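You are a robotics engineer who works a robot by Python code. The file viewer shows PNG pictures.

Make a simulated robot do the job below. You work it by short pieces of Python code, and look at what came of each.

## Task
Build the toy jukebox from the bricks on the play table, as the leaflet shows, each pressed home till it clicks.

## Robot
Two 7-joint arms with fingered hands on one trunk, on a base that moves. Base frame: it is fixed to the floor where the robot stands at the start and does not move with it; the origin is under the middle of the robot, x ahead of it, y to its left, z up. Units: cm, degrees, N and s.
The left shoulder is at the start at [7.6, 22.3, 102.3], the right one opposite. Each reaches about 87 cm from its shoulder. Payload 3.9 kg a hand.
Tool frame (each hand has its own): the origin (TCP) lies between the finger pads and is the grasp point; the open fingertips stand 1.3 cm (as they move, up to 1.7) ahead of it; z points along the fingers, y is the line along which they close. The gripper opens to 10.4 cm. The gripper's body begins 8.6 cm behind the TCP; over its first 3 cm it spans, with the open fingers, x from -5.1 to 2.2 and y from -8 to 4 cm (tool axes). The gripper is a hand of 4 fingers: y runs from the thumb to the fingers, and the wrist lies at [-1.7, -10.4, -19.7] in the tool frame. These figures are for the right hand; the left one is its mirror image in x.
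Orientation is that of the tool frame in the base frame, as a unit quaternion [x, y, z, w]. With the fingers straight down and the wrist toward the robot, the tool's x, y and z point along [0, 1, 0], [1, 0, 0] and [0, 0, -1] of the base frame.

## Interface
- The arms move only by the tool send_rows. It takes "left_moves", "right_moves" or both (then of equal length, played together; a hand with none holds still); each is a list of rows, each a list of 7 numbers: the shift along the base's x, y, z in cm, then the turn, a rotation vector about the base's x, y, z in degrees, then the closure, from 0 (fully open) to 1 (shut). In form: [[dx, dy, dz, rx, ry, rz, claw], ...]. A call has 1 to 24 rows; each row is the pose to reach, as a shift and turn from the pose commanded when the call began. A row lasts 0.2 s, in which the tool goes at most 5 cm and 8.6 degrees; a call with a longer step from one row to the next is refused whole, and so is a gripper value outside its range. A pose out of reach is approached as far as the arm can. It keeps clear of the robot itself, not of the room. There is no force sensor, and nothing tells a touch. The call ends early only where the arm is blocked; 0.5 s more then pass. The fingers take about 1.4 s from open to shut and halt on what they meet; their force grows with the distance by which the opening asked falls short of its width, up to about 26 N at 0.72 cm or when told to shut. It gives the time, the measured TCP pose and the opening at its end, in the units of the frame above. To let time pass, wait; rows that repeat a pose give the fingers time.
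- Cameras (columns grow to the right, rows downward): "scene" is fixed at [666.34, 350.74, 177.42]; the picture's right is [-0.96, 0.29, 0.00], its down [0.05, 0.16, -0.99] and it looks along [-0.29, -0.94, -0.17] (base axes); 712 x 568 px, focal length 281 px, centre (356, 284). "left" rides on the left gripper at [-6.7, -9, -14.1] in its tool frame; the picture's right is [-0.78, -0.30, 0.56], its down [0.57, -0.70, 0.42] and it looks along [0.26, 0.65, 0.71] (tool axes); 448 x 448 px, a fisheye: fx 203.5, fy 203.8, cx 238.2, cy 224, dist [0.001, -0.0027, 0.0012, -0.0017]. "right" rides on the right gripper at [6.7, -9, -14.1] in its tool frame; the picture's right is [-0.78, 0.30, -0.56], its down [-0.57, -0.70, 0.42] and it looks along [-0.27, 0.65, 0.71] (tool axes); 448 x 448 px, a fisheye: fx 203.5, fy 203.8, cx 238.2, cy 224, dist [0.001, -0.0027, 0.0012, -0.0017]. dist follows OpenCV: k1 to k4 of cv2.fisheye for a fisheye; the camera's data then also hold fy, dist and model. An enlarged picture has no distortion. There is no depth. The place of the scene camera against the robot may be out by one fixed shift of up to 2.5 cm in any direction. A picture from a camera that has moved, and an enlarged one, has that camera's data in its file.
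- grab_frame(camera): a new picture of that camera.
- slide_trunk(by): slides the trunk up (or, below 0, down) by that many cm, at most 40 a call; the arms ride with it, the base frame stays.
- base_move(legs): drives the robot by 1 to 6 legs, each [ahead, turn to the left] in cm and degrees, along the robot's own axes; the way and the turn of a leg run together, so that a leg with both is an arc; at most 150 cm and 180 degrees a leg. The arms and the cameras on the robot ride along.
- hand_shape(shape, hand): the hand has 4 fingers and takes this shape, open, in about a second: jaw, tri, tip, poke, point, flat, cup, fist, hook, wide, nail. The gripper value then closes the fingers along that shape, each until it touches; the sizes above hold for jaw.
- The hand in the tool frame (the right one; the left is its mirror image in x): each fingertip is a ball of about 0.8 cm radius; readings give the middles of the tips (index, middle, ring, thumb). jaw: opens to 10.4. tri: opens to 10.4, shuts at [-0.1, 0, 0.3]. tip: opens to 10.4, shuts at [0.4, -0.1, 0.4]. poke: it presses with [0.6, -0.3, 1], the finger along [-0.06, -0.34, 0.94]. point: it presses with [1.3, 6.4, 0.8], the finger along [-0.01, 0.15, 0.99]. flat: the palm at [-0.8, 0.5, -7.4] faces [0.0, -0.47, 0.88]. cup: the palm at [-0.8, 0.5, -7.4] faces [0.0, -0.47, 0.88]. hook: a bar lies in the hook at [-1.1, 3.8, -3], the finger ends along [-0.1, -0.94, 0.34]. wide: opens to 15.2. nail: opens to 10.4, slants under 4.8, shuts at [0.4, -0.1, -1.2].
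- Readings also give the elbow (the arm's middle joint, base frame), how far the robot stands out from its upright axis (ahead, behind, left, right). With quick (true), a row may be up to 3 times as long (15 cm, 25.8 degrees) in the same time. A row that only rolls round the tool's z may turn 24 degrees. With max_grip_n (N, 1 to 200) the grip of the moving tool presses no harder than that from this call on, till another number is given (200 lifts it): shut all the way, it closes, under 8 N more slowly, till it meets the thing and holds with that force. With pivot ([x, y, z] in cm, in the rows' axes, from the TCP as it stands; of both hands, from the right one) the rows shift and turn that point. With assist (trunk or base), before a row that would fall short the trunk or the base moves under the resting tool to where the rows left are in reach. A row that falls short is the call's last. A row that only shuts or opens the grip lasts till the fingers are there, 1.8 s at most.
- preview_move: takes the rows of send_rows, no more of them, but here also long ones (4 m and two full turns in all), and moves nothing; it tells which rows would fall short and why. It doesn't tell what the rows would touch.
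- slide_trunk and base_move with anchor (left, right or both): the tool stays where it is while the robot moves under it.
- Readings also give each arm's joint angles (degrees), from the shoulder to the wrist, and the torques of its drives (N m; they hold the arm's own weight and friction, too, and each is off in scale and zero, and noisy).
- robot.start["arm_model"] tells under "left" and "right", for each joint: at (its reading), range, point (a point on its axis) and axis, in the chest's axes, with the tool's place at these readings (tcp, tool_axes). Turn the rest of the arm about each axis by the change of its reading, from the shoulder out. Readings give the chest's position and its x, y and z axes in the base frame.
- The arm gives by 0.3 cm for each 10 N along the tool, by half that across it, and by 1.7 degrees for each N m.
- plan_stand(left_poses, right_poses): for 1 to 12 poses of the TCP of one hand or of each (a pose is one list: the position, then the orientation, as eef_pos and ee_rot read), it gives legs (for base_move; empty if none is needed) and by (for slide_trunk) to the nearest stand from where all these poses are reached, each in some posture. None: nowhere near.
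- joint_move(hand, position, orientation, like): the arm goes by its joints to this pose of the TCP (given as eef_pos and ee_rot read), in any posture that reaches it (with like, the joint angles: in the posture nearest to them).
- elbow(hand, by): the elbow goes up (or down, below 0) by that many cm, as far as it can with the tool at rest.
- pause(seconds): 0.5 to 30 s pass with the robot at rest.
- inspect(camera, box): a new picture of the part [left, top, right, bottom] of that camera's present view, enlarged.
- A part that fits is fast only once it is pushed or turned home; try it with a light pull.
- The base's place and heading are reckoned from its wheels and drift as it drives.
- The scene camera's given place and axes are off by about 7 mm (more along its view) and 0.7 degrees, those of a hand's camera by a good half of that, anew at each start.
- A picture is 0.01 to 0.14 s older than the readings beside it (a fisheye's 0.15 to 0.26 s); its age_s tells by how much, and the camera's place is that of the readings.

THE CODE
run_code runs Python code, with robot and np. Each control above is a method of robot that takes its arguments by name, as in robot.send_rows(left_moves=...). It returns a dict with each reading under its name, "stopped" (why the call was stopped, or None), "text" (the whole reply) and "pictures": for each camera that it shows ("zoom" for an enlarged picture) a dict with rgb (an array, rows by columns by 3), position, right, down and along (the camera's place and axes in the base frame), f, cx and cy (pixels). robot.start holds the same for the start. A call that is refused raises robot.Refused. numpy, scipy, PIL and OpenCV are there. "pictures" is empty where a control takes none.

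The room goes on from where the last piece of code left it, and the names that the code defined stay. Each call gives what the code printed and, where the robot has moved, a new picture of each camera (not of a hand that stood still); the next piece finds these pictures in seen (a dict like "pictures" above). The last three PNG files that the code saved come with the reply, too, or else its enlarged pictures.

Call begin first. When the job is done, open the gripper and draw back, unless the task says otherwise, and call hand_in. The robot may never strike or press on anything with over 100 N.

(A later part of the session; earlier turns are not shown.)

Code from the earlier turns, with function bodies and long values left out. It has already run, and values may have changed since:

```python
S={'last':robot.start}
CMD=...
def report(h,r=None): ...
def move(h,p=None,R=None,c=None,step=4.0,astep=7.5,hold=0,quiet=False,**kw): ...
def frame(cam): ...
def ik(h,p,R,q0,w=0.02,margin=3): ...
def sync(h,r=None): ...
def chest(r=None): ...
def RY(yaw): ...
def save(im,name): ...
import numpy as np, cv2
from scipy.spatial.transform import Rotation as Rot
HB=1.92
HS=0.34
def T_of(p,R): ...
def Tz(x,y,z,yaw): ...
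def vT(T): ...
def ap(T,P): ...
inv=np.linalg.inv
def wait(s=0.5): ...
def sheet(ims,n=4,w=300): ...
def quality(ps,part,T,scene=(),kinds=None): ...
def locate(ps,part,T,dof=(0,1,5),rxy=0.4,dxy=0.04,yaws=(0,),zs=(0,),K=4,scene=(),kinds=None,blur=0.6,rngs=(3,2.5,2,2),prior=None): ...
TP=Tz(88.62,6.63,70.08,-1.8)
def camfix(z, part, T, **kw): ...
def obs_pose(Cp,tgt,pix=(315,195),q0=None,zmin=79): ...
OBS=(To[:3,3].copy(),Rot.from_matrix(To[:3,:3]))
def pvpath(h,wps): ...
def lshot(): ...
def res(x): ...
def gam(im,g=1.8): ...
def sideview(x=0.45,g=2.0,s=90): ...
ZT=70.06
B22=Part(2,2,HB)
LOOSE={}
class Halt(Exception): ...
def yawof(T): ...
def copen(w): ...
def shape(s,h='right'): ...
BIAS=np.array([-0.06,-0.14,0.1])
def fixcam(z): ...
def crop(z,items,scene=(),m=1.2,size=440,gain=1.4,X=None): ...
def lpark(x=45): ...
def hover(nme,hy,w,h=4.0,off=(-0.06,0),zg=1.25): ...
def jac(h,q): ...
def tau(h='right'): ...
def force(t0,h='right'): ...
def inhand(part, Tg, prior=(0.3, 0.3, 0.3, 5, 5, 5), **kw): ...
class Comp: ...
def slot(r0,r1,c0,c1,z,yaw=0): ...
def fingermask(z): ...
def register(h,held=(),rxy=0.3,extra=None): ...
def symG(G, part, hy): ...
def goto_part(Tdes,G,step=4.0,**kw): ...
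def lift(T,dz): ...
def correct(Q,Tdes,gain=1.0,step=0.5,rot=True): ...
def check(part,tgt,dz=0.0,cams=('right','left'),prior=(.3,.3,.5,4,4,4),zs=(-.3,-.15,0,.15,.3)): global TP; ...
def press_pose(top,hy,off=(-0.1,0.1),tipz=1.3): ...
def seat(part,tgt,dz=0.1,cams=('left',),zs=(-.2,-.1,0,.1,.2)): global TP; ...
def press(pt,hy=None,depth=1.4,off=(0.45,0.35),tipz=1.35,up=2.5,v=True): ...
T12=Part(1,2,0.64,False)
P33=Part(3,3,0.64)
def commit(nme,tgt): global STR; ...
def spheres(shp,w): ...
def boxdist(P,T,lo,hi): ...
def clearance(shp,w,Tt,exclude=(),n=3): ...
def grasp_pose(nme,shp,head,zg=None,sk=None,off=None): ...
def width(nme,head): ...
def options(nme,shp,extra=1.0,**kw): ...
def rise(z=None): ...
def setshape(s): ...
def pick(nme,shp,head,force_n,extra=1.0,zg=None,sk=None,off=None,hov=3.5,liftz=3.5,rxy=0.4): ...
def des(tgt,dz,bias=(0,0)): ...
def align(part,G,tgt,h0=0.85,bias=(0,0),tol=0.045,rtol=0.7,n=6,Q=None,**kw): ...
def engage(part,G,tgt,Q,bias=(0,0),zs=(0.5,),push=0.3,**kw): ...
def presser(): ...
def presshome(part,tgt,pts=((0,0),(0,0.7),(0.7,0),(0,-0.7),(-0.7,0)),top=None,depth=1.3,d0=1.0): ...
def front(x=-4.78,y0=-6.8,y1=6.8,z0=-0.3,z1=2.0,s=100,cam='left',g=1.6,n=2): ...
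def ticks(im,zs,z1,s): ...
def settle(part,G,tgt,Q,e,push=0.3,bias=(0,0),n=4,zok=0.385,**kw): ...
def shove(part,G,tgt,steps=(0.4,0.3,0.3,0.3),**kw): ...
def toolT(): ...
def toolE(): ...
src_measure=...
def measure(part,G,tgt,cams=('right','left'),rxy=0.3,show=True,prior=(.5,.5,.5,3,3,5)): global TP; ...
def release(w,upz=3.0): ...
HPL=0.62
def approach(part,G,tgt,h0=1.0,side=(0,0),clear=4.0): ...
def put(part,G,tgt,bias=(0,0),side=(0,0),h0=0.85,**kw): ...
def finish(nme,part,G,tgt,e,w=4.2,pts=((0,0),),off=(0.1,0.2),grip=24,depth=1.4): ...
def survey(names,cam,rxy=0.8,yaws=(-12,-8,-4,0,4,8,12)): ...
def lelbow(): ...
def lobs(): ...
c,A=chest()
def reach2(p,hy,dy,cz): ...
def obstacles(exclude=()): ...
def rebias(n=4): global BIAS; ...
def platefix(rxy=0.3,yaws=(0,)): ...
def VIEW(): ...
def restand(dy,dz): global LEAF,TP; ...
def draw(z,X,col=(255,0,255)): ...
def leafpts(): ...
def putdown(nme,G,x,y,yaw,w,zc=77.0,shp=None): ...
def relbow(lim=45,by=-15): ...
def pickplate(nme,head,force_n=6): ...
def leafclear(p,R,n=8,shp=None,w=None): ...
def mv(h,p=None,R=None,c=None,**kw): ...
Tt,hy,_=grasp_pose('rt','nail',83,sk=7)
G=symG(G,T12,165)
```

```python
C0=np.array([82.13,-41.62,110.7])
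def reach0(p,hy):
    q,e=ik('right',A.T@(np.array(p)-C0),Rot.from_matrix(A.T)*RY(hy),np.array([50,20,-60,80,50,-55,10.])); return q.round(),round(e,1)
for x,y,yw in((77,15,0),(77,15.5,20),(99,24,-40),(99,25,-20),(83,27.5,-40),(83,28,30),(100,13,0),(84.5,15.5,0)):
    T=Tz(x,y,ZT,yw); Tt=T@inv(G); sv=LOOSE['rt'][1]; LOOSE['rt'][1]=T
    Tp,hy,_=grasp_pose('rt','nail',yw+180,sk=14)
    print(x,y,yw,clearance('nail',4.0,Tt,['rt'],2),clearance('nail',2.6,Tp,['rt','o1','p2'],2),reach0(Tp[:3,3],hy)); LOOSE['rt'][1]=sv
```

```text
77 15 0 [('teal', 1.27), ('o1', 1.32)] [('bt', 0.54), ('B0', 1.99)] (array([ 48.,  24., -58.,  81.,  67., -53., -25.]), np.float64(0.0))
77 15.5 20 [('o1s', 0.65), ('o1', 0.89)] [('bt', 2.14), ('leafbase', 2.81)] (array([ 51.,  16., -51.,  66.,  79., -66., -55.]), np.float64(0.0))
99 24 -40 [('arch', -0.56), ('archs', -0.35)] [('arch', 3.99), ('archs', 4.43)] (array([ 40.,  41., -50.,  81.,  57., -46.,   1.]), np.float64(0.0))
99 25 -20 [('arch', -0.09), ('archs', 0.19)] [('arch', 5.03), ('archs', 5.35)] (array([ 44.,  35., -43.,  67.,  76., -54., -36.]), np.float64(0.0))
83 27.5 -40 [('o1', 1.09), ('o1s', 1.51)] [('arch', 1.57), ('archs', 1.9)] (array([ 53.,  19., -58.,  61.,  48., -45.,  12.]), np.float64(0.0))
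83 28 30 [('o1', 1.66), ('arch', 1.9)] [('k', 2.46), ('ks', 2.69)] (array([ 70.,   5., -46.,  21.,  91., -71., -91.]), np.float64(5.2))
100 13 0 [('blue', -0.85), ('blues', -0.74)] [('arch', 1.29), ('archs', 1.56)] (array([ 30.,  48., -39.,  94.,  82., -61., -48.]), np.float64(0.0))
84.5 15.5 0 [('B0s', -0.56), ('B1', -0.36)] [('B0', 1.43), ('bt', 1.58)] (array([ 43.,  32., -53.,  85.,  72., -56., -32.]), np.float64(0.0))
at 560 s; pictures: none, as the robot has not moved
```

```python
rise(76); mv('right',[82,22,76],RY(90),step=3); relbow()
putdown('rt',G,77,15.3,12,3.9,zc=76)
print(S['last']['right_joint angles'],S['last']['right_elbow'])
for n,hd in(('o2',105),('y2',109)):
    Tt,hy,_=grasp_pose(n,'tri',hd,zg=1.9,off=(-0.1,0)); print(clearance('tri',4.2,Tt,[n]),clearance('tri',4.2,lift(Tt,2.5),[n]))
    pvpath('right',[([72,6,77],RY(125)),([60,5,76],RY(120)),(Tt[:3,3]+[0,0,3],RY(hy)),(Tt[:3,3],RY(hy))])
```

```text
putdown clear [('o1s', 0.88), ('o1', 1.04), ('teal', 1.73)] hand yaw 92
rt now [76.9  15.17 10.14] 0.76
[51.3, 30.9, -67.1, 124.7, 25.2, -98.0, 87.7] [114.08, 0.84, 85.1]
[('leaf', 1.79), ('leafbase', 2.21), ('y2s', 3.47)] [('leaf', 2.64), ('leafbase', 3.79), ('y2', 4.43)]
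["right hand would fall short: row 4 (row 4: the arm would meet the robot's body; short by 0.5 cm and 0.0 degrees; the last pose is in reach with the trunk moved by -5.0 cm; with assist the robot looks for a place from which the rows are in reach)"]
[('leaf', 0.91), ('red', 2.16), ('reds', 2.27)] [('leaf', 0.62), ('red', 3.21), ('o2', 3.23)]
['every row is in reach']
at 570 s; pictures: scene, right, b.png
```

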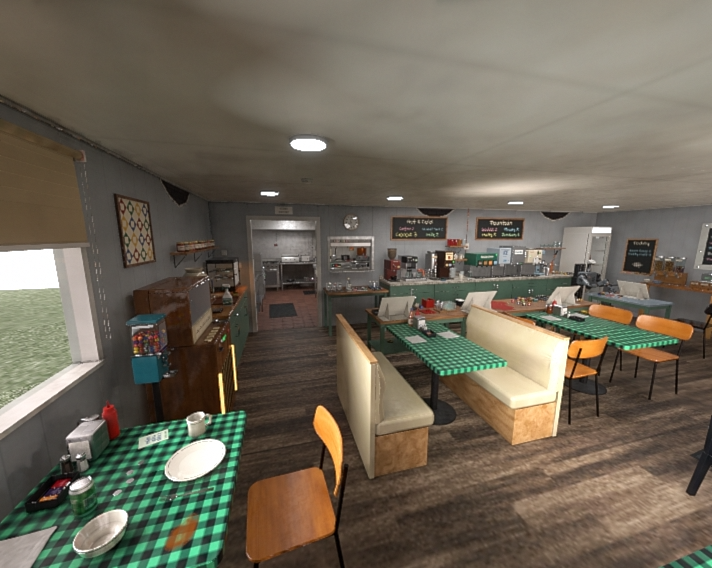

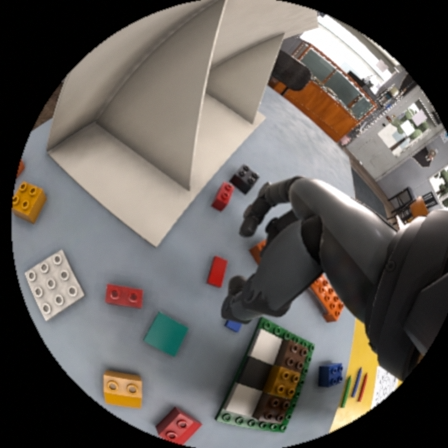

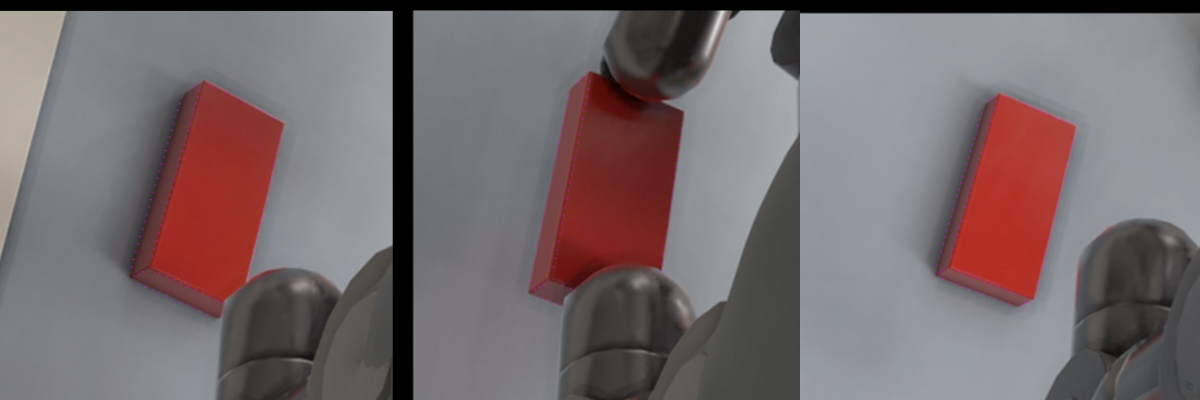

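```python
rise(77); setshape('tri'); mv('right',c=copen(4.2))
mv('right',[72,6,77],RY(125)); mv('right',[60,4,77],RY(120)); print(S['last']['right_joint angles'],S['last']['right_elbow'])
S['last']=robot.slide_trunk(by=-4,anchor='right'); sync('left'); report('right')
Tt,hy,_=grasp_pose('o2','tri',105,zg=1.75,off=(-0.1,0))
ok=pvpath('right',[([53,5,76],RY(110)),(Tt[:3,3]+[0,0,3.5],RY(hy)),(Tt[:3,3],RY(hy))])
if ok:
    mv('right',[53,5,76],RY(110)); SAFE=75.5
    try: G=pick('o2','tri',105,10,extra=1.1,zg=1.75,off=(-0.1,0),hov=3,liftz=3)
    finally: SAFE=79.0
```

```text
[68.1, 6.5, -77.7, 115.0, 30.6, -94.6, 82.9] [99.99, 3.99, 89.37]
right t 577.9 pos [60.02  3.9  76.93] err [ 0.02 -0.1  -0.07] rot err [-0.28  0.16 -0.09] open 4.23 stopped None
['every row is in reach']
clear [('leaf', 1.73), ('leafbase', 2.12), ('y2s', 3.35)]
o2 [49.24  9.11 15.15] {'n': 262, 'med': 0.36, 'inl': 0.87, 'q': 0.641} [100.9, -8.5, -83.4, 82.4, 56.7, -81.1, 100.7] 4.37
 low fix [-0.01  0.09 -0.01] 0.604
 shut 2.67
 held 2.67 G [-0.13  0.01  1.66] tilt [ 0.1 -0.2] yaw 13.6 {'n': 175, 'med': 0.12, 'inl': 0.94, 'q': 0.688}
at 587 s; pictures: scene, right, left, a.png
```

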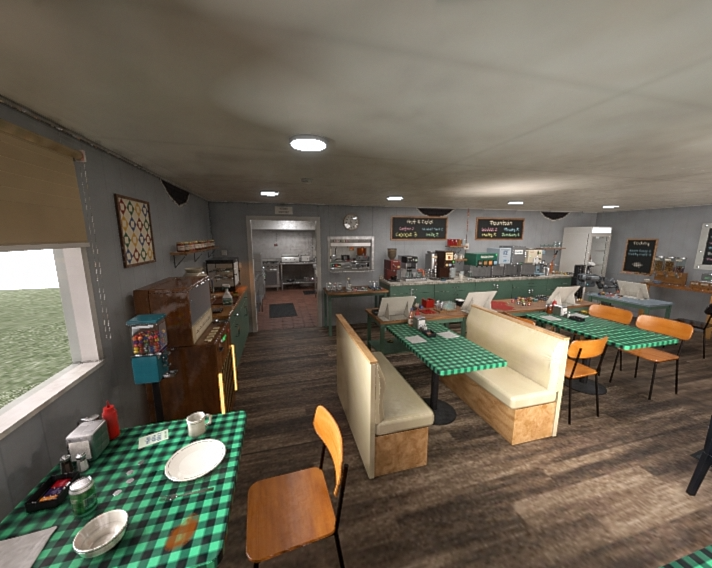

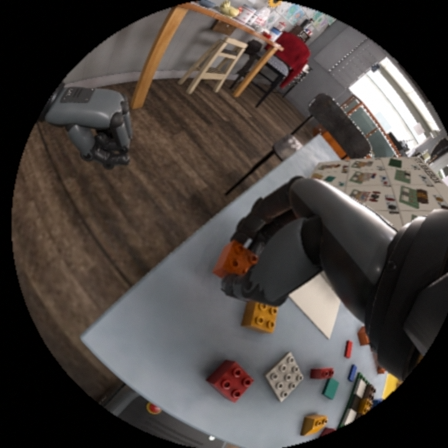

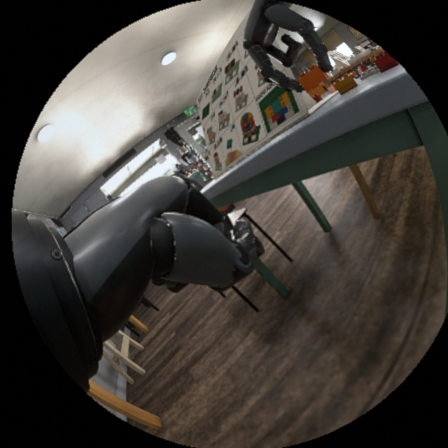

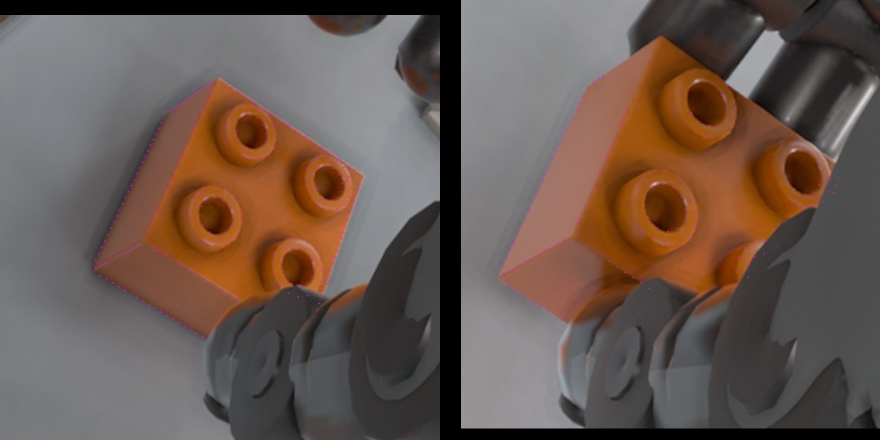

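```python
mv('right',[52,4,77],RY(112),step=2.5); mv('right',[62,4,77],RY(125),step=3)
S['last']=robot.slide_trunk(by=float(110.5-chest()[0][2]),anchor='right'); sync('left'); report('right'); print(S['last']['right_joint angles'],S['last']['right_elbow'],CMD['left']['p'])
mv('right',[80,8,80],RY(155),step=3); relbow()
D=restand(-11,0); print(S['last']['right_joint angles'],S['last']['right_elbow'],S['last']['left_joint angles'])
```

```text
right t 591.8 pos [62.11  3.67 76.93] err [ 0.11 -0.33 -0.07] rot err [-0.29 -0.21 -0.2 ] open 2.67 stopped None
[91.6, 12.2, -106.2, 114.4, 33.5, -65.0, 107.6] [99.89, 6.42, 110.64] [27.95 12.56 79.71]
plate [88.25  6.24 70.28 -0.09  0.18 -3.31] {'n': 2116, 'med': 0.25, 'inl': 0.95, 'q': 0.782}
None [82.26, -41.88, 88.9]
[91.37  0.29 82.14] [27.66  1.2  79.73] [ 82.1  -42.14 110.44]
bias [ 0.04  0.16 -0.11] [0.09 0.07 0.09] [-0.21  0.07  0.1 ]
plate [88.21  6.26 70.11 -0.02  0.17 -3.32] {'n': 2228, 'med': 0.27, 'inl': 0.95, 'q': 0.779}
shift [-0.04  0.01 -0.17] -0.0
[71.6, 64.0, -78.5, 107.2, 106.6, -44.1, -33.5] [124.78, -13.07, 111.72] [-16.0, 45.0, 39.6, 86.0, 110.4, -77.3, -73.8]
at 605 s; pictures: scene, right, left, 1560_zoom.png, 1571_zoom.png
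```

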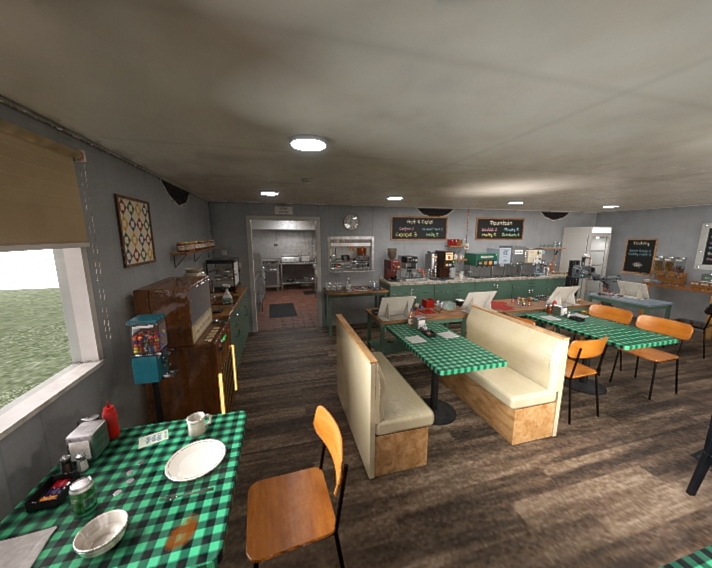

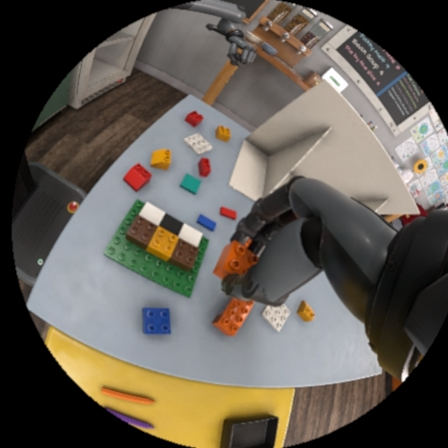

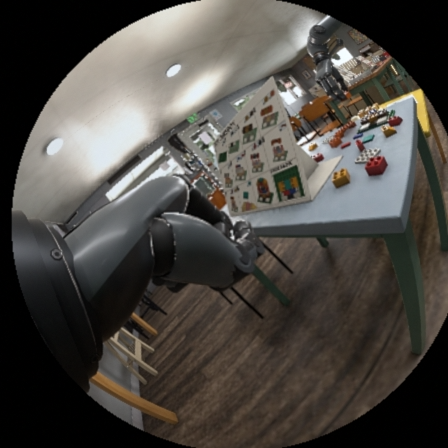

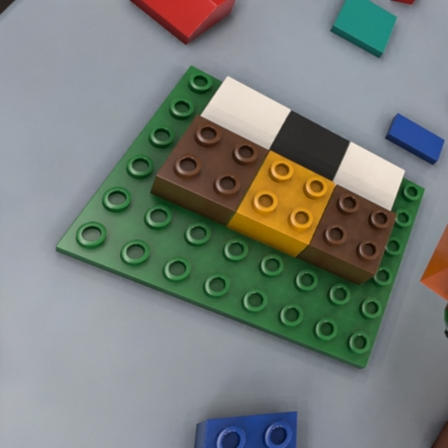

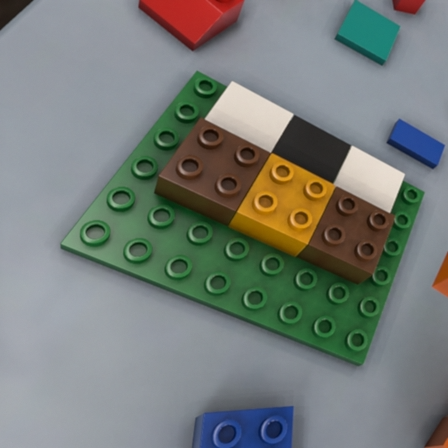

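```python
relbow()
Z1=HPL+HB; tgt=slot(2,3,1,2,Z1); G=symG(G,B22,178)
Q,G,e=put(B22,G,tgt)
Q,e=finish('o2',B22,G,tgt,e)
```

```text
err [-0.07 -0.05  1.3  -0.1  -0.02 -0.14] q 0.627 | reg [0.768, 0.762] TP [88.3   6.23 -3.23] G [-0.08 -0.06  1.54] op 2.55
err [-0.02  0.01  0.74 -0.14 -0.22  0.41] q 0.699 | reg [0.771, 0.766] TP [88.29  6.22 -3.42] G [-0.08 -0.06  1.56] op 2.55
err [ 0.07 -0.14  0.54 -0.66  0.2  -0.24] q 0.702 | reg [0.768, 0.769] TP [88.23  6.29 -3.39] G [-0.04 -0.07  1.54] op 2.59
err [ 0.08 -0.04  0.43  0.11  0.6   0.12] q 0.658 | reg [0.776, 0.772] TP [88.2   6.26 -3.39] G [-0.06 -0.09  1.47] op 2.62
F [-1.1  1.  -6. ] defl [-0.03  0.07  0.22]
err [ 0.1  -0.05  0.45  0.02  0.73  0.24] q 0.635 | reg [0.766, 0.776] TP [88.3   6.23 -3.47] G [-0.07 -0.08  1.5 ] op 2.62
err [-0.03  0.01  0.4  -0.56  0.44  0.37] q 0.664 | reg [0.766, 0.767] TP [88.26  6.24 -3.72] G [-0.06 -0.08  1.52] op 2.62
err [-0.04  0.01  0.34 -0.46  0.22  0.27] q 0.713 | reg [0.771, 0.774] TP [88.24  6.24 -3.68] G [-0.05 -0.09  1.49] op 2.62
F [-1.7  1.8 -3.7]
err [-0.04  0.01  0.29 -0.31 -0.92  0.38] q 0.725 | reg [0.768, 0.768] TP [88.17  6.32 -3.34] G [-0.07 -0.04  1.43] op 2.46
   F [-0.   0.5 -5.7] defl [-0.16  0.11  0.57]
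err [-0.03  0.01  0.04  0.29 -0.78  0.25] q 0.699 | reg [0.77, 0.77] TP [88.18  6.29 -3.4 ] G [-0.09 -0.04  1.42] op 2.46
   F [ 0.3  0.9 -6.1] defl [-0.02  0.01  0.48]
check [-0.04  0.01  0.03  0.27 -0.43  0.23] q 0.635 | reg [0.775, 0.771] TP [88.22  6.31 -3.35]
  press defl [-0.25  0.1   1.15] F [  0.1   2.8 -21.3]
check [-0.03  0.01  0.01  0.32 -0.02  0.13] q 0.665 | reg [0.786, 0.776] TP [88.27  6.31 -3.29]
o2 committed
at 637 s; pictures: scene, right, left, a.png
```

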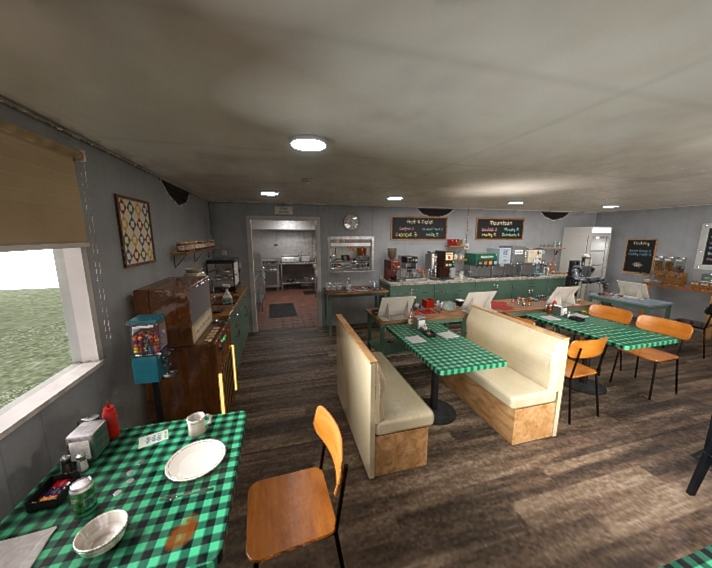

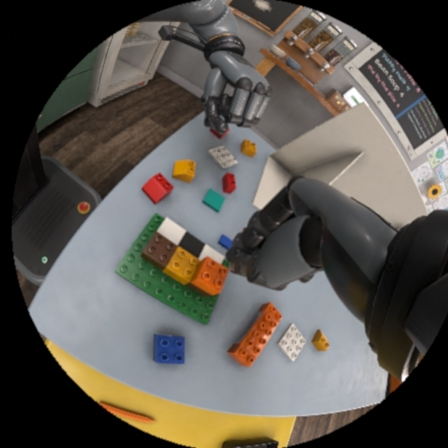

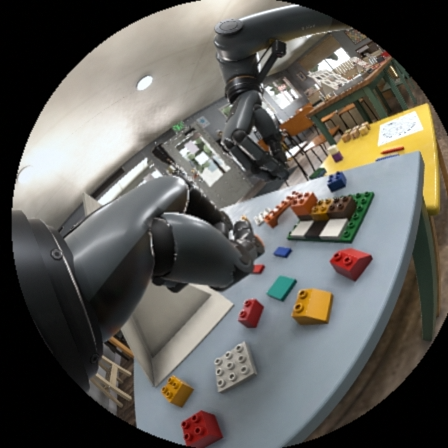

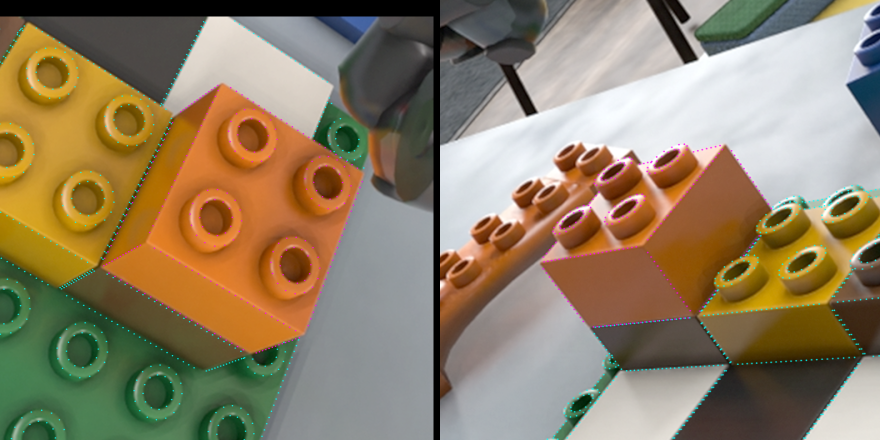

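```python
def engage(part,G,tgt,Q,bias=(0,0),zs=(0.55,),push=0.3,**kw):
    t0=tau()
    for k in range(4):
        correct(Q,des(tgt,zs[0],bias),gain=0.7,step=0.2,rot=False); Q,G,e=measure(part,G,tgt,**kw)
        dxy=ap(inv(TP),Q[:3,3])[:2]-tgt[:2,3]-np.array(bias)
        if np.abs(dxy).max()<0.06: break
    dz=-(e[2]-0.36)-push
    mv('right',CMD['right']['p']+[0,0,dz],step=0.15); wait(); Q,G,e=measure(part,G,tgt,**kw); print('F',force(t0).round(1),'defl',(S['last']['right_eef_pos']-CMD['right']['p']-BIAS).round(2))
    save(sheet(S['ims'],2,440),'a.png'); return Q,G,e
SAFE=81.0
rise(); lelbow(); mv('left',[28,2,80],OBS[1])
mv('right',[70,1,80],RY(140),c=copen(4.1)); mv('right',[57,3,77],RY(112)); mv('right',[57,5,74.6],RY(109),step=1.5)
Tt,hy,_=grasp_pose('y2','tri',109,zg=1.8,off=(-0.22,0.1)); print([clearance('tri',4.1,lift(Tt,d),['y2'],1) for d in(0,1,2,2.8)])
SAFE=74.5
try: G=pick('y2','tri',109,10,extra=0.95,zg=1.8,off=(-0.22,0.1),hov=2.6,liftz=2.9)
finally: SAFE=81.0
mv('right',CMD['right']['p']+[0.5,-4,1.5],step=1.5); mv('right',[70,1,79],RY(145),step=3)
```

```text
[[('leaf', 1.07)], [('leaf', 0.92)], [('leaf', 0.83)], [('leaf', 0.79)]]
clear [('leaf', 1.07), ('red', 2.02), ('reds', 2.13)]
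y2 [55.87  8.21 19.01] {'n': 256, 'med': 0.44, 'inl': 0.79, 'q': 0.57} [61.8, -6.9, -78.9, 68.7, 22.0, -70.9, 75.4] 4.27
 low fix [ 0.02  0.07 -0.  ] 0.635
 shut 2.62
 held 2.59 G [-0.36 -0.15  1.81] tilt [-0.9  0.2] yaw 19.5 {'n': 166, 'med': 0.16, 'inl': 0.93, 'q': 0.698}
at 654 s; pictures: scene, right, left, a.png
```

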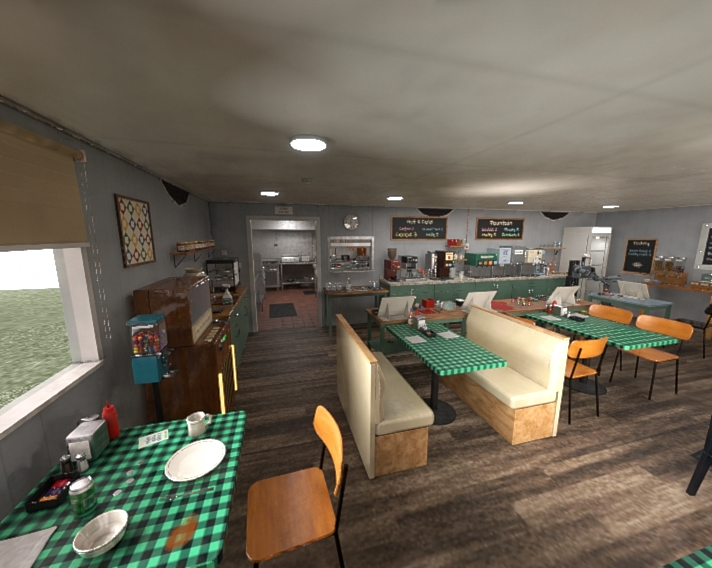

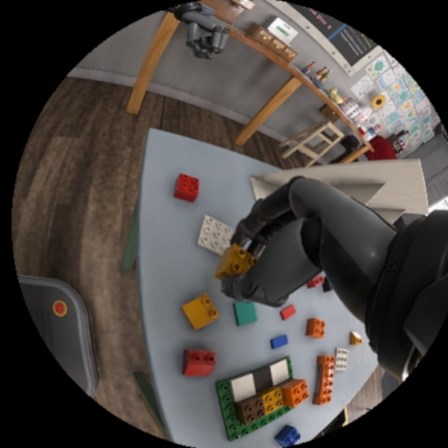

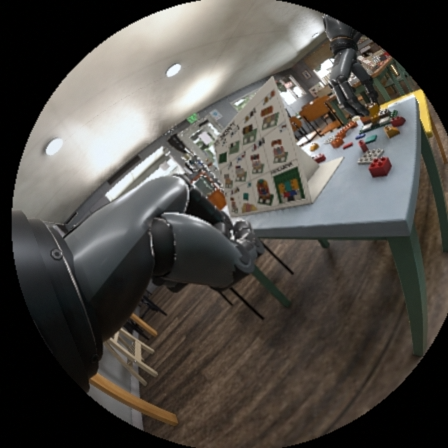

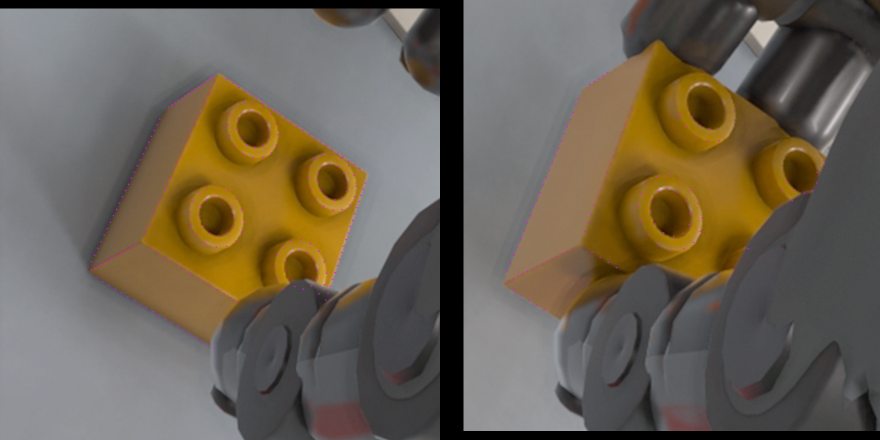

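```python
tgt=slot(2,3,3,4,Z1); G=symG(G,B22,178)
Q,G,e=put(B22,G,tgt,bias=(-0.02,-0.05),side=(0.0,-0.3))
Q,e=finish('y2',B22,G,tgt,e)
```

```text
err [-0.08 -0.43  2.51  0.55 -1.98  0.64] q 0.638 | reg [0.714, 0.761] TP [88.32  6.05 -3.34] G [-0.34 -0.2   1.66] op 2.66
err [ 0.05 -0.22  1.4  -0.33  0.06 -0.93] q 0.662 | reg [0.728, 0.773] TP [88.35  6.28 -3.29] G [-0.31 -0.22  1.67] op 2.64
err [-0.03 -0.    0.81  0.13  0.44 -0.04] q 0.651 | reg [0.738, 0.779] TP [88.27  6.21 -3.2 ] G [-0.31 -0.2   1.68] op 2.64
err [ 0.06 -0.04  0.86 -0.12 -0.25 -0.17] q 0.652 | reg [0.739, 0.782] TP [88.25  6.23 -3.22] G [-0.31 -0.22  1.66] op 2.64
err [ 0.03 -0.12  0.86 -0.15 -0.54 -0.22] q 0.658 | reg [0.738, 0.778] TP [88.23  6.3  -3.12] G [-0.31 -0.22  1.68] op 2.64
err [-0.07  0.03  0.87  0.21  0.49  0.31] q 0.682 | reg [0.738, 0.777] TP [88.27  6.24 -3.24] G [-0.32 -0.21  1.68] op 2.64
err [-0.03 -0.07  0.85 -0.04 -0.24  0.13] q 0.666 | reg [0.741, 0.783] TP [88.27  6.21 -3.27] G [-0.31 -0.22  1.68] op 2.64
err [ 0.01 -0.06  0.47  0.07  0.03  0.21] q 0.677 | reg [0.738, 0.776] TP [88.22  6.18 -3.3 ] G [-0.31 -0.21  1.68] op 2.64
err [-0.03  0.03  0.32  0.4  -0.23 -0.1 ] q 0.693 | reg [0.738, 0.779] TP [88.29  6.18 -3.14] G [-0.33 -0.22  1.65] op 2.67
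F [-0.6  0.2 -4.1] defl [-0.1   0.05  0.1 ]
err [-0.01 -0.01  0.23  1.55 -0.05 -0.07] q 0.652 | reg [0.734, 0.766] TP [88.33  6.22 -3.19] G [-0.33 -0.27  1.62] op 2.34
   F [ 1.8 -1.  -3.5] defl [-0.2   0.1   0.53]
err [ 0.01 -0.01  0.04  0.77 -0.41 -0.23] q 0.707 | reg [0.735, 0.769] TP [88.23  6.23 -3.19] G [-0.31 -0.3   1.6 ] op 2.33
   F [ 0.4 -0.7 -6. ] defl [-0.18  0.02  0.45]
check [-0.01  0.    0.05  1.14  0.21 -0.05] q 0.651 | reg [0.724, 0.766] TP [88.23  6.18 -3.19]
  press defl [-0.44  0.    1.15] F [ -1.2   2.9 -24.6]
check [-0.   -0.    0.02  0.32 -0.09 -0.19] q 0.73 | reg [0.76, 0.769] TP [88.32  6.29 -3.1 ]
y2 committed
at 688 s; pictures: scene, right, left, a.png
```

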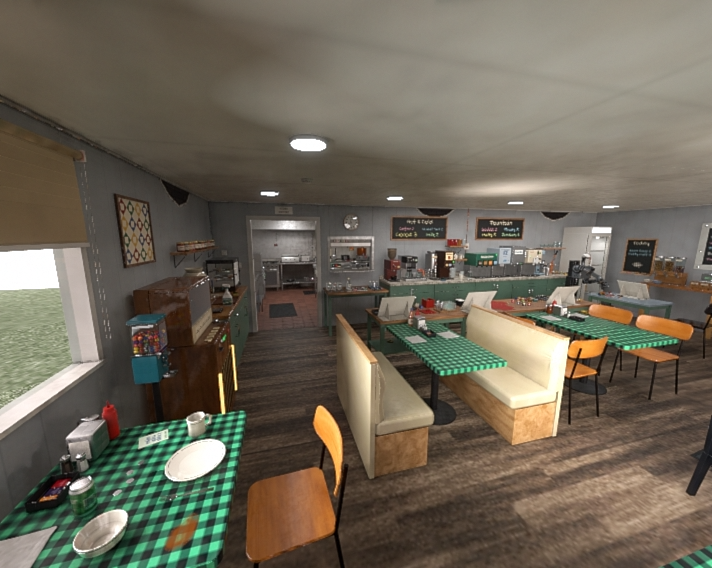

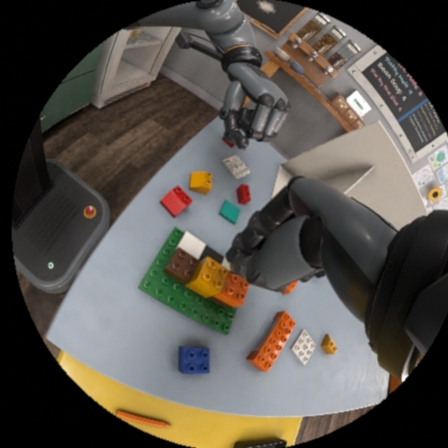

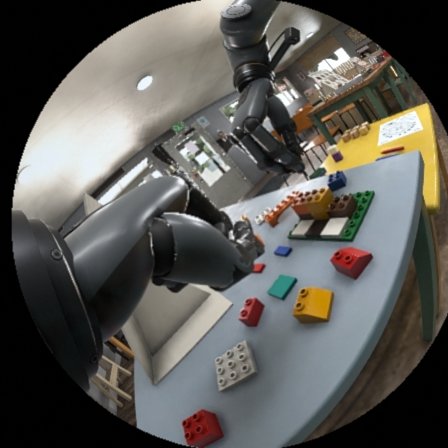

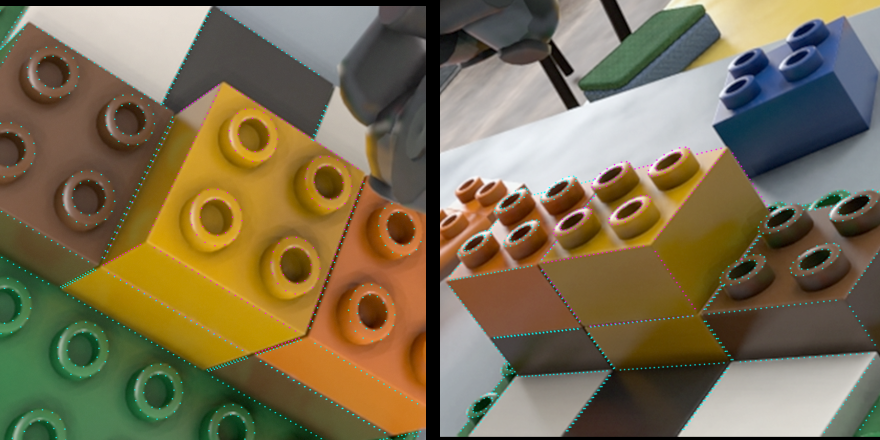

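```python
align.__defaults__=(0.85,(0,0),0.06,0.7,4,None)
rise(); relbow()
G=pick('o1','tri',150,10,extra=1.2,zg=1.75,off=(-0.22,0)); im0=S['ims']
tgt=slot(2,3,5,6,Z1); G=symG(G,B22,178)
Q,G,e=put(B22,G,tgt,bias=(-0.02,-0.05),side=(0.0,-0.3))
Q,e=finish('o1',B22,G,tgt,e)
im=front(x=-1.58,z0=1.0,z1=5.2,s=100,n=3); save(ticks(im,[2.54,4.46],5.2,100),'b.png')
```

```text
clear [('arch', 2.22), ('archs', 2.56), ('r2', 2.76)]
o1 [ 81.62  20.51 -30.66] {'n': 240, 'med': 0.25, 'inl': 0.94, 'q': 0.734} [58.4, 35.1, -66.5, 85.1, 69.3, -46.8, -2.8] 4.38
 low fix [-0.01 -0.02 -0.01] 0.665
 shut 2.88
 held 2.88 G [-0.28  0.05  1.71] tilt [-0.3 -0.8] yaw -32.9 {'n': 172, 'med': 0.13, 'inl': 0.95, 'q': 0.697}
err [ 0.13 -0.25  2.58  0.19  0.45 -0.77] q 0.705 | reg [0.73, 0.734] TP [88.3   6.15 -3.06] G [-0.23 -0.08  1.56] op 2.76
err [-0.   -0.38  1.31  0.14 -0.18 -0.15] q 0.715 | reg [0.723, 0.756] TP [88.26  6.16 -2.92] G [-0.24 -0.08  1.58] op 2.76
err [-0.01 -0.04  0.84 -0.32 -0.1   0.39] q 0.711 | reg [0.703, 0.738] TP [88.28  6.21 -3.09] G [-0.23 -0.08  1.57] op 2.76
err [-0.11 -0.    0.58 -0.28  0.17  0.42] q 0.715 | reg [0.701, 0.735] TP [88.34  6.17 -3.07] G [-0.23 -0.07  1.57] op 2.76
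err [-0.02 -0.01  0.57 -0.29 -0.02  0.41] q 0.736 | reg [0.708, 0.735] TP [88.36  6.2  -3.05] G [-0.24 -0.08  1.57] op 2.76
err [-0.02  0.01  0.3   0.48  0.03 -0.1 ] q 0.758 | reg [0.726, 0.754] TP [88.36  6.17 -2.96] G [-0.24 -0.08  1.51] op 2.77
F [ 1.3 -0.1 -4.3] defl [-0.19  0.08  0.25]
err [-0.03  0.    0.06  1.07  0.76 -0.07] q 0.694 | reg [0.721, 0.754] TP [88.32  6.12 -3.08] G [-0.25 -0.09  1.48] op 2.49
   F [-1.6  1.  -4.4] defl [-0.07 -0.07  0.41]
err [-0.02  0.    0.    0.43  0.33 -0.05] q 0.768 | reg [0.723, 0.758] TP [88.18  6.16 -3.06] G [-0.24 -0.1   1.47] op 2.49
   F [-1.9  0.6 -6.5] defl [-0.08 -0.    0.62]
check [-0.02  0.    0.01  0.32  0.41  0.16] q 0.695 | reg [0.699, 0.751] TP [88.43  6.09 -2.57]
  press defl [-0.33  0.12  1.29] F [ -1.1   2.8 -24.4]
check [-0.01 -0.    0.01  0.3   0.08  0.07] q 0.732 | reg [0.723, 0.752] TP [88.39  6.   -2.56]
o1 committed
at 739 s; pictures: scene, right, a.png, b.png
```

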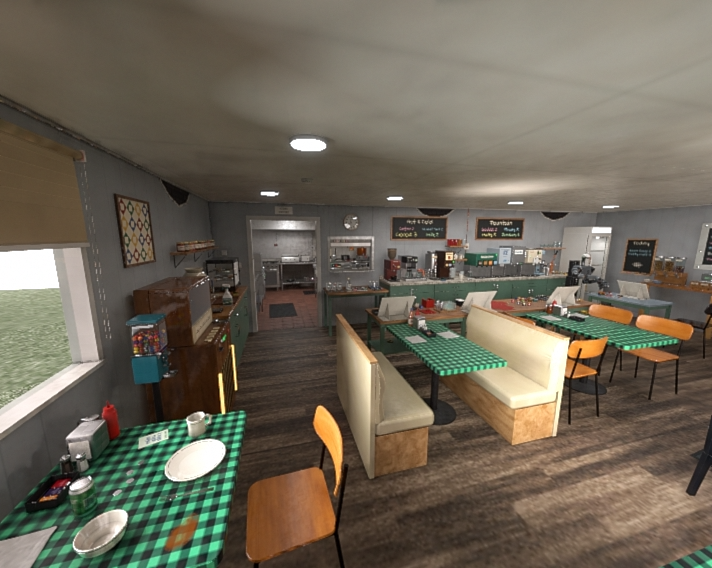

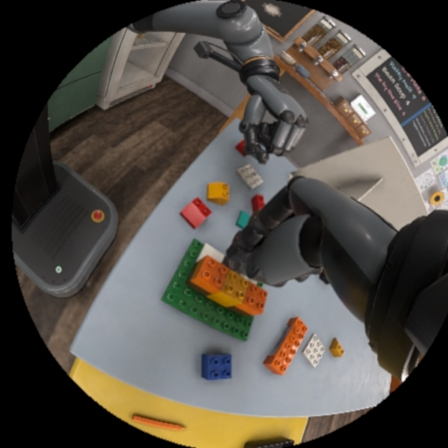

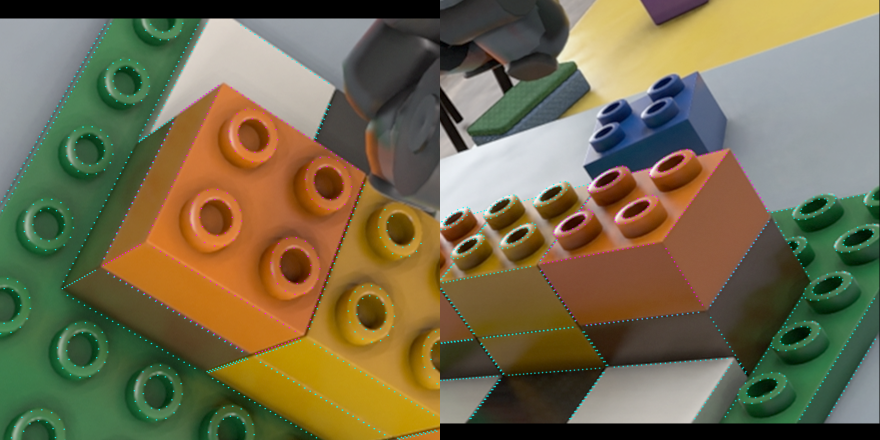

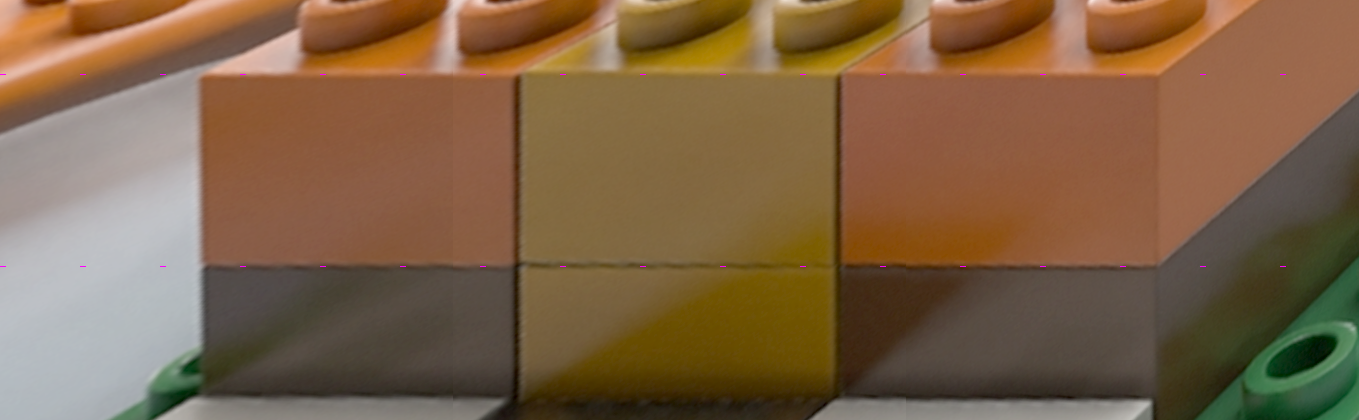

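```python
Z2=HPL+2*HB
rise(); relbow()
G=pickplate('p2',150); im0=S['ims']
tgt=slot(1,3,1,3,Z2); G=symG(G,P33,170)
G=approach(P33,G,tgt); Q,G,e=align(P33,G,tgt,bias=(-0.02,0),rtol=0.6,n=5)
save(sheet(im0+S['ims'],2,440),'a.png')
```

```text
clear [('s2', 1.27), ('s2s', 1.31), ('arch', 3.81)]
p2 [ 91.56  28.06 -30.11] {'n': 416, 'med': 0.71, 'inl': 0.66, 'q': 0.461} 5.59 [[1.06, 3.47, -0.55], [-0.01, -3.71, -0.79]]
 low fix [ 0.14 -0.06  0.05] 0.636
5.15 [[0.96, 2.88, -1.03], [0.14, -3.07, -1.19]]
 shut 4.23 [[0.98, 2.78, -1.17], [0.16, -2.96, -1.31]]
 held 4.11 G [ 0.49  0.01 -0.16] tilt [ 3.7 -2.1] yaw -29.7 {'n': 397, 'med': 0.19, 'inl': 0.93, 'q': 0.724}
err [-0.06 -0.36  1.1  -0.18 -0.26  0.51] q 0.244 | reg [0.727, 0.743] TP [88.47  6.14 -2.56] G [ 0.65 -0.04 -0.12] op 4.11
err [ 0.23 -0.26  0.75  1.53 -0.64 -0.37] q 0.423 | reg [0.733, 0.758] TP [88.37  6.18 -2.84] G [ 0.86 -0.31 -0.01] op 4.11
err [-0.22 -0.2   0.99 -0.18  0.51 -0.39] q 0.698 | reg [0.732, 0.772] TP [88.37  6.06 -2.62] G [ 1.15 -0.14 -0.09] op 4.11
err [-0.05 -0.03  0.98 -0.34  0.02  0.14] q 0.699 | reg [0.742, 0.77] TP [88.4  6.1 -2.8] G [ 1.15 -0.14 -0.1 ] op 4.11
at 764 s; pictures: scene, right, a.png
```

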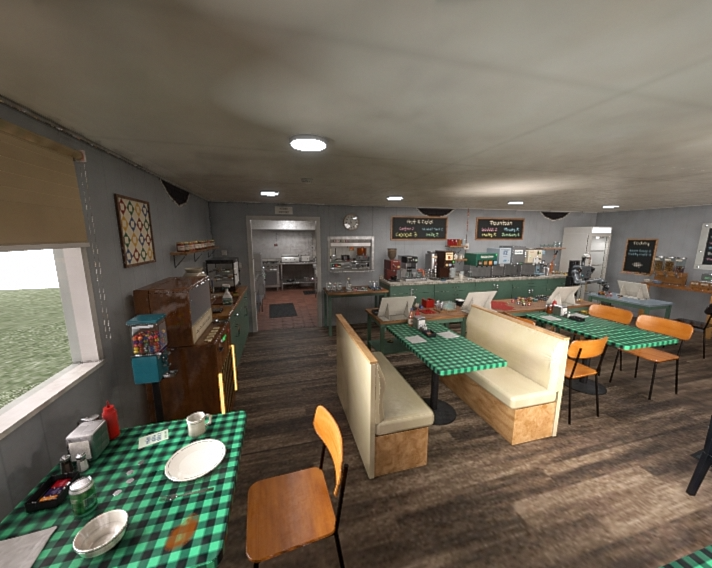

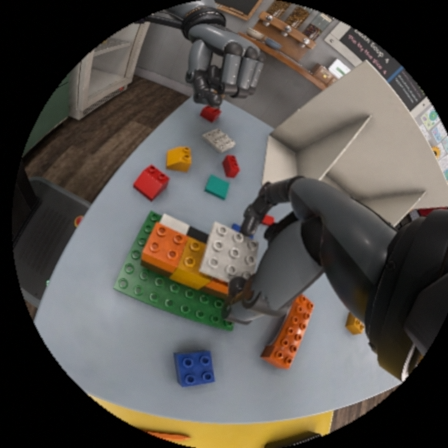

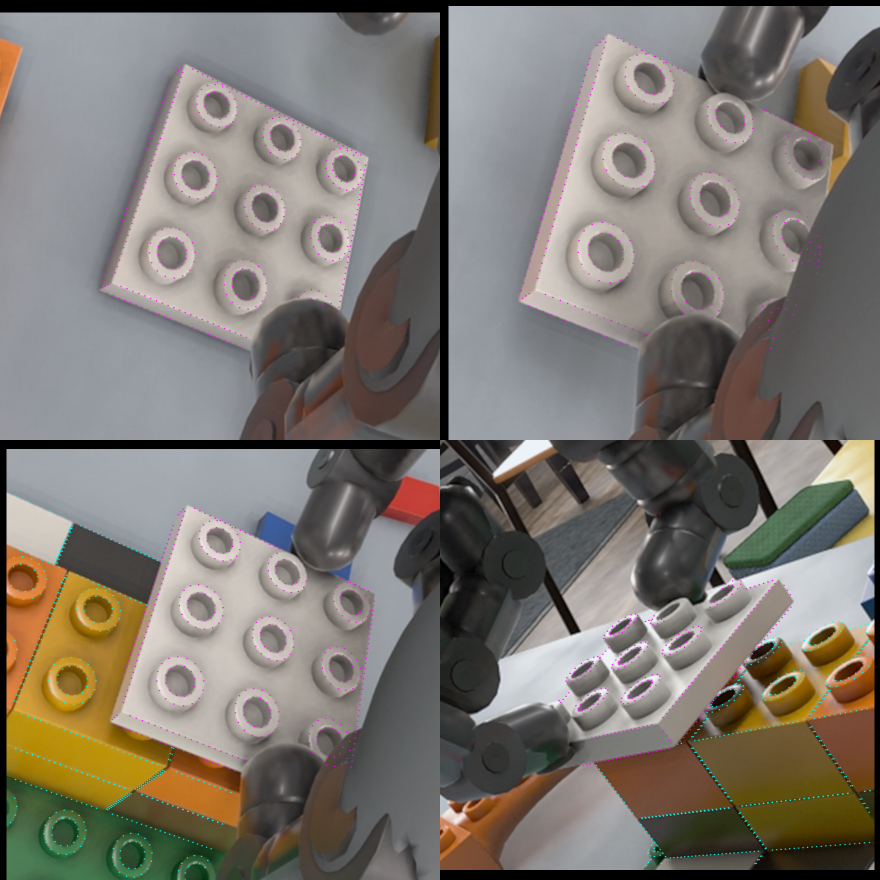

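```python
exec(src_measure.replace("    E=inv(TP@tgt)@Q;","""    if info['q']<0.5:
        Q2,i2=locate(out,part,Tg,dof=range(6),rxy=0.8,dxy=0.06,zs=(-.2,0,.2),yaws=(-5,0,5),K=6,scene=[(STR,TP)],prior=(1,1,1,6,6,8),rngs=(6,4,3,2,2),blur=1.0)
        if i2['q']>info['q']: Q,info=Q2,i2
        if info['q']<S.get('qmin',0.42):
            save(sheet([crop(z,[(part,Q),(STR,TP)],m=2) for z in out],2,440),'a.png'); raise Halt('poor fit %.2f'%info['q'])
    E=inv(TP@tgt)@Q;"""))
Q,G,e=engage(P33,G,tgt,Q,bias=(-0.02,0),push=0.25); Q,G,e=settle(P33,G,tgt,Q,e,bias=(-0.02,0),push=0.25)
```

```text
err [-0.07  0.02  0.43 -0.62 -0.05  0.03] q 0.645 | reg [0.74, 0.775] TP [88.43  6.07 -2.59] G [ 1.16 -0.15 -0.12] op 4.11
err [-0.02  0.    0.35 -1.27 -0.36  0.16] q 0.678 | reg [0.747, 0.777] TP [88.34  6.08 -2.69] G [ 1.16 -0.15 -0.15] op 4.05
F [-0.2 -0.1 -3.1] defl [-0.13 -0.09  0.22]
at 767 s; pictures: scene, right, a.png
```

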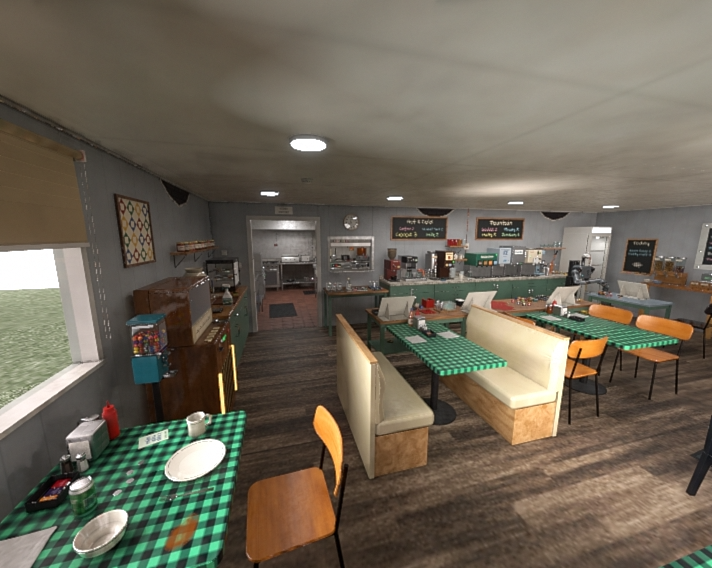

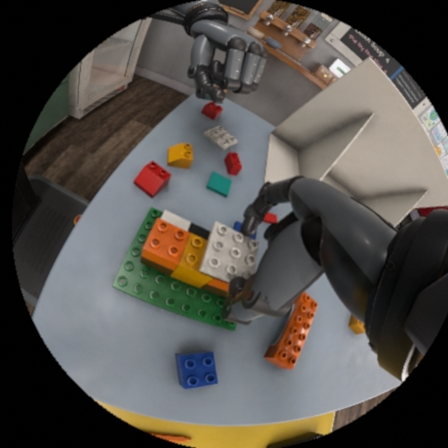

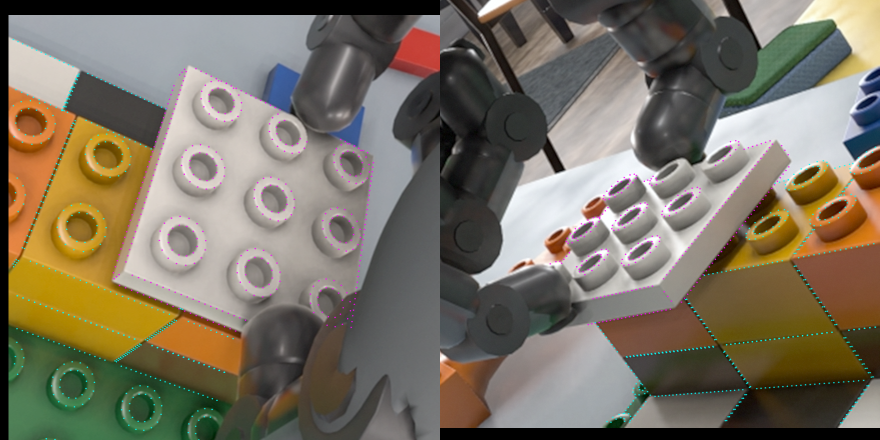

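```python
def platehome(nme,tgt,pts=((0.8,0.3),(0.8,1.2),(0.8,-0.8),(0.45,0.3))):
    release(5.3); presser(); Q,e=check(P33,tgt,0.3)
    assert abs(e[:2]).max()<0.08 and e[2]<0.42
    for k,(x,y) in enumerate(pts):
        press(ap(TP,tgt[:3,3]+[x,y,0.64+HS+(0.2 if k==0 else 0)]),depth=1.7 if k==0 else 1.5,off=(-0.1,0.25),up=2.5); wait()
        Q,e=check(P33,tgt,0.1,zs=(-.1,0,.1,.2))
    save(sheet(S['ims'],2,440),'a.png'); return Q,e
Q,e=platehome('p2',tgt)
```

```text
check [-0.01  0.    0.35 -0.99 -1.16  0.22] q 0.675 | reg [0.745, 0.777] TP [88.35  6.06 -2.64]
  press defl [-0.28 -0.05  1.23] F [  0.1   2.9 -22.8]
check [-0.02  0.01 -0.01  0.03 -0.28  0.13] q 0.744 | reg [0.778, 0.782] TP [88.33  6.06 -2.51]
  press defl [-0.32 -0.02  1.31] F [  0.9   2.8 -21.3]
check [-0.02  0.01 -0.   -0.   -0.28  0.13] q 0.736 | reg [0.778, 0.783] TP [88.42  6.08 -2.44]
  press defl [-0.04 -0.02  1.22] F [ -4.6   2.  -21.1]
check [-0.02 -0.01  0.01 -0.05 -0.26  0.14] q 0.664 | reg [0.763, 0.778] TP [88.15  6.02 -2.85]
  press defl [-0.37 -0.2   1.36] F [ -0.7   4.1 -23.4]
check [-0.02  0.01 -0.   -0.02 -0.29  0.11] q 0.729 | reg [0.785, 0.782] TP [88.18  6.02 -2.82]
at 812 s; pictures: scene, right, a.png
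```

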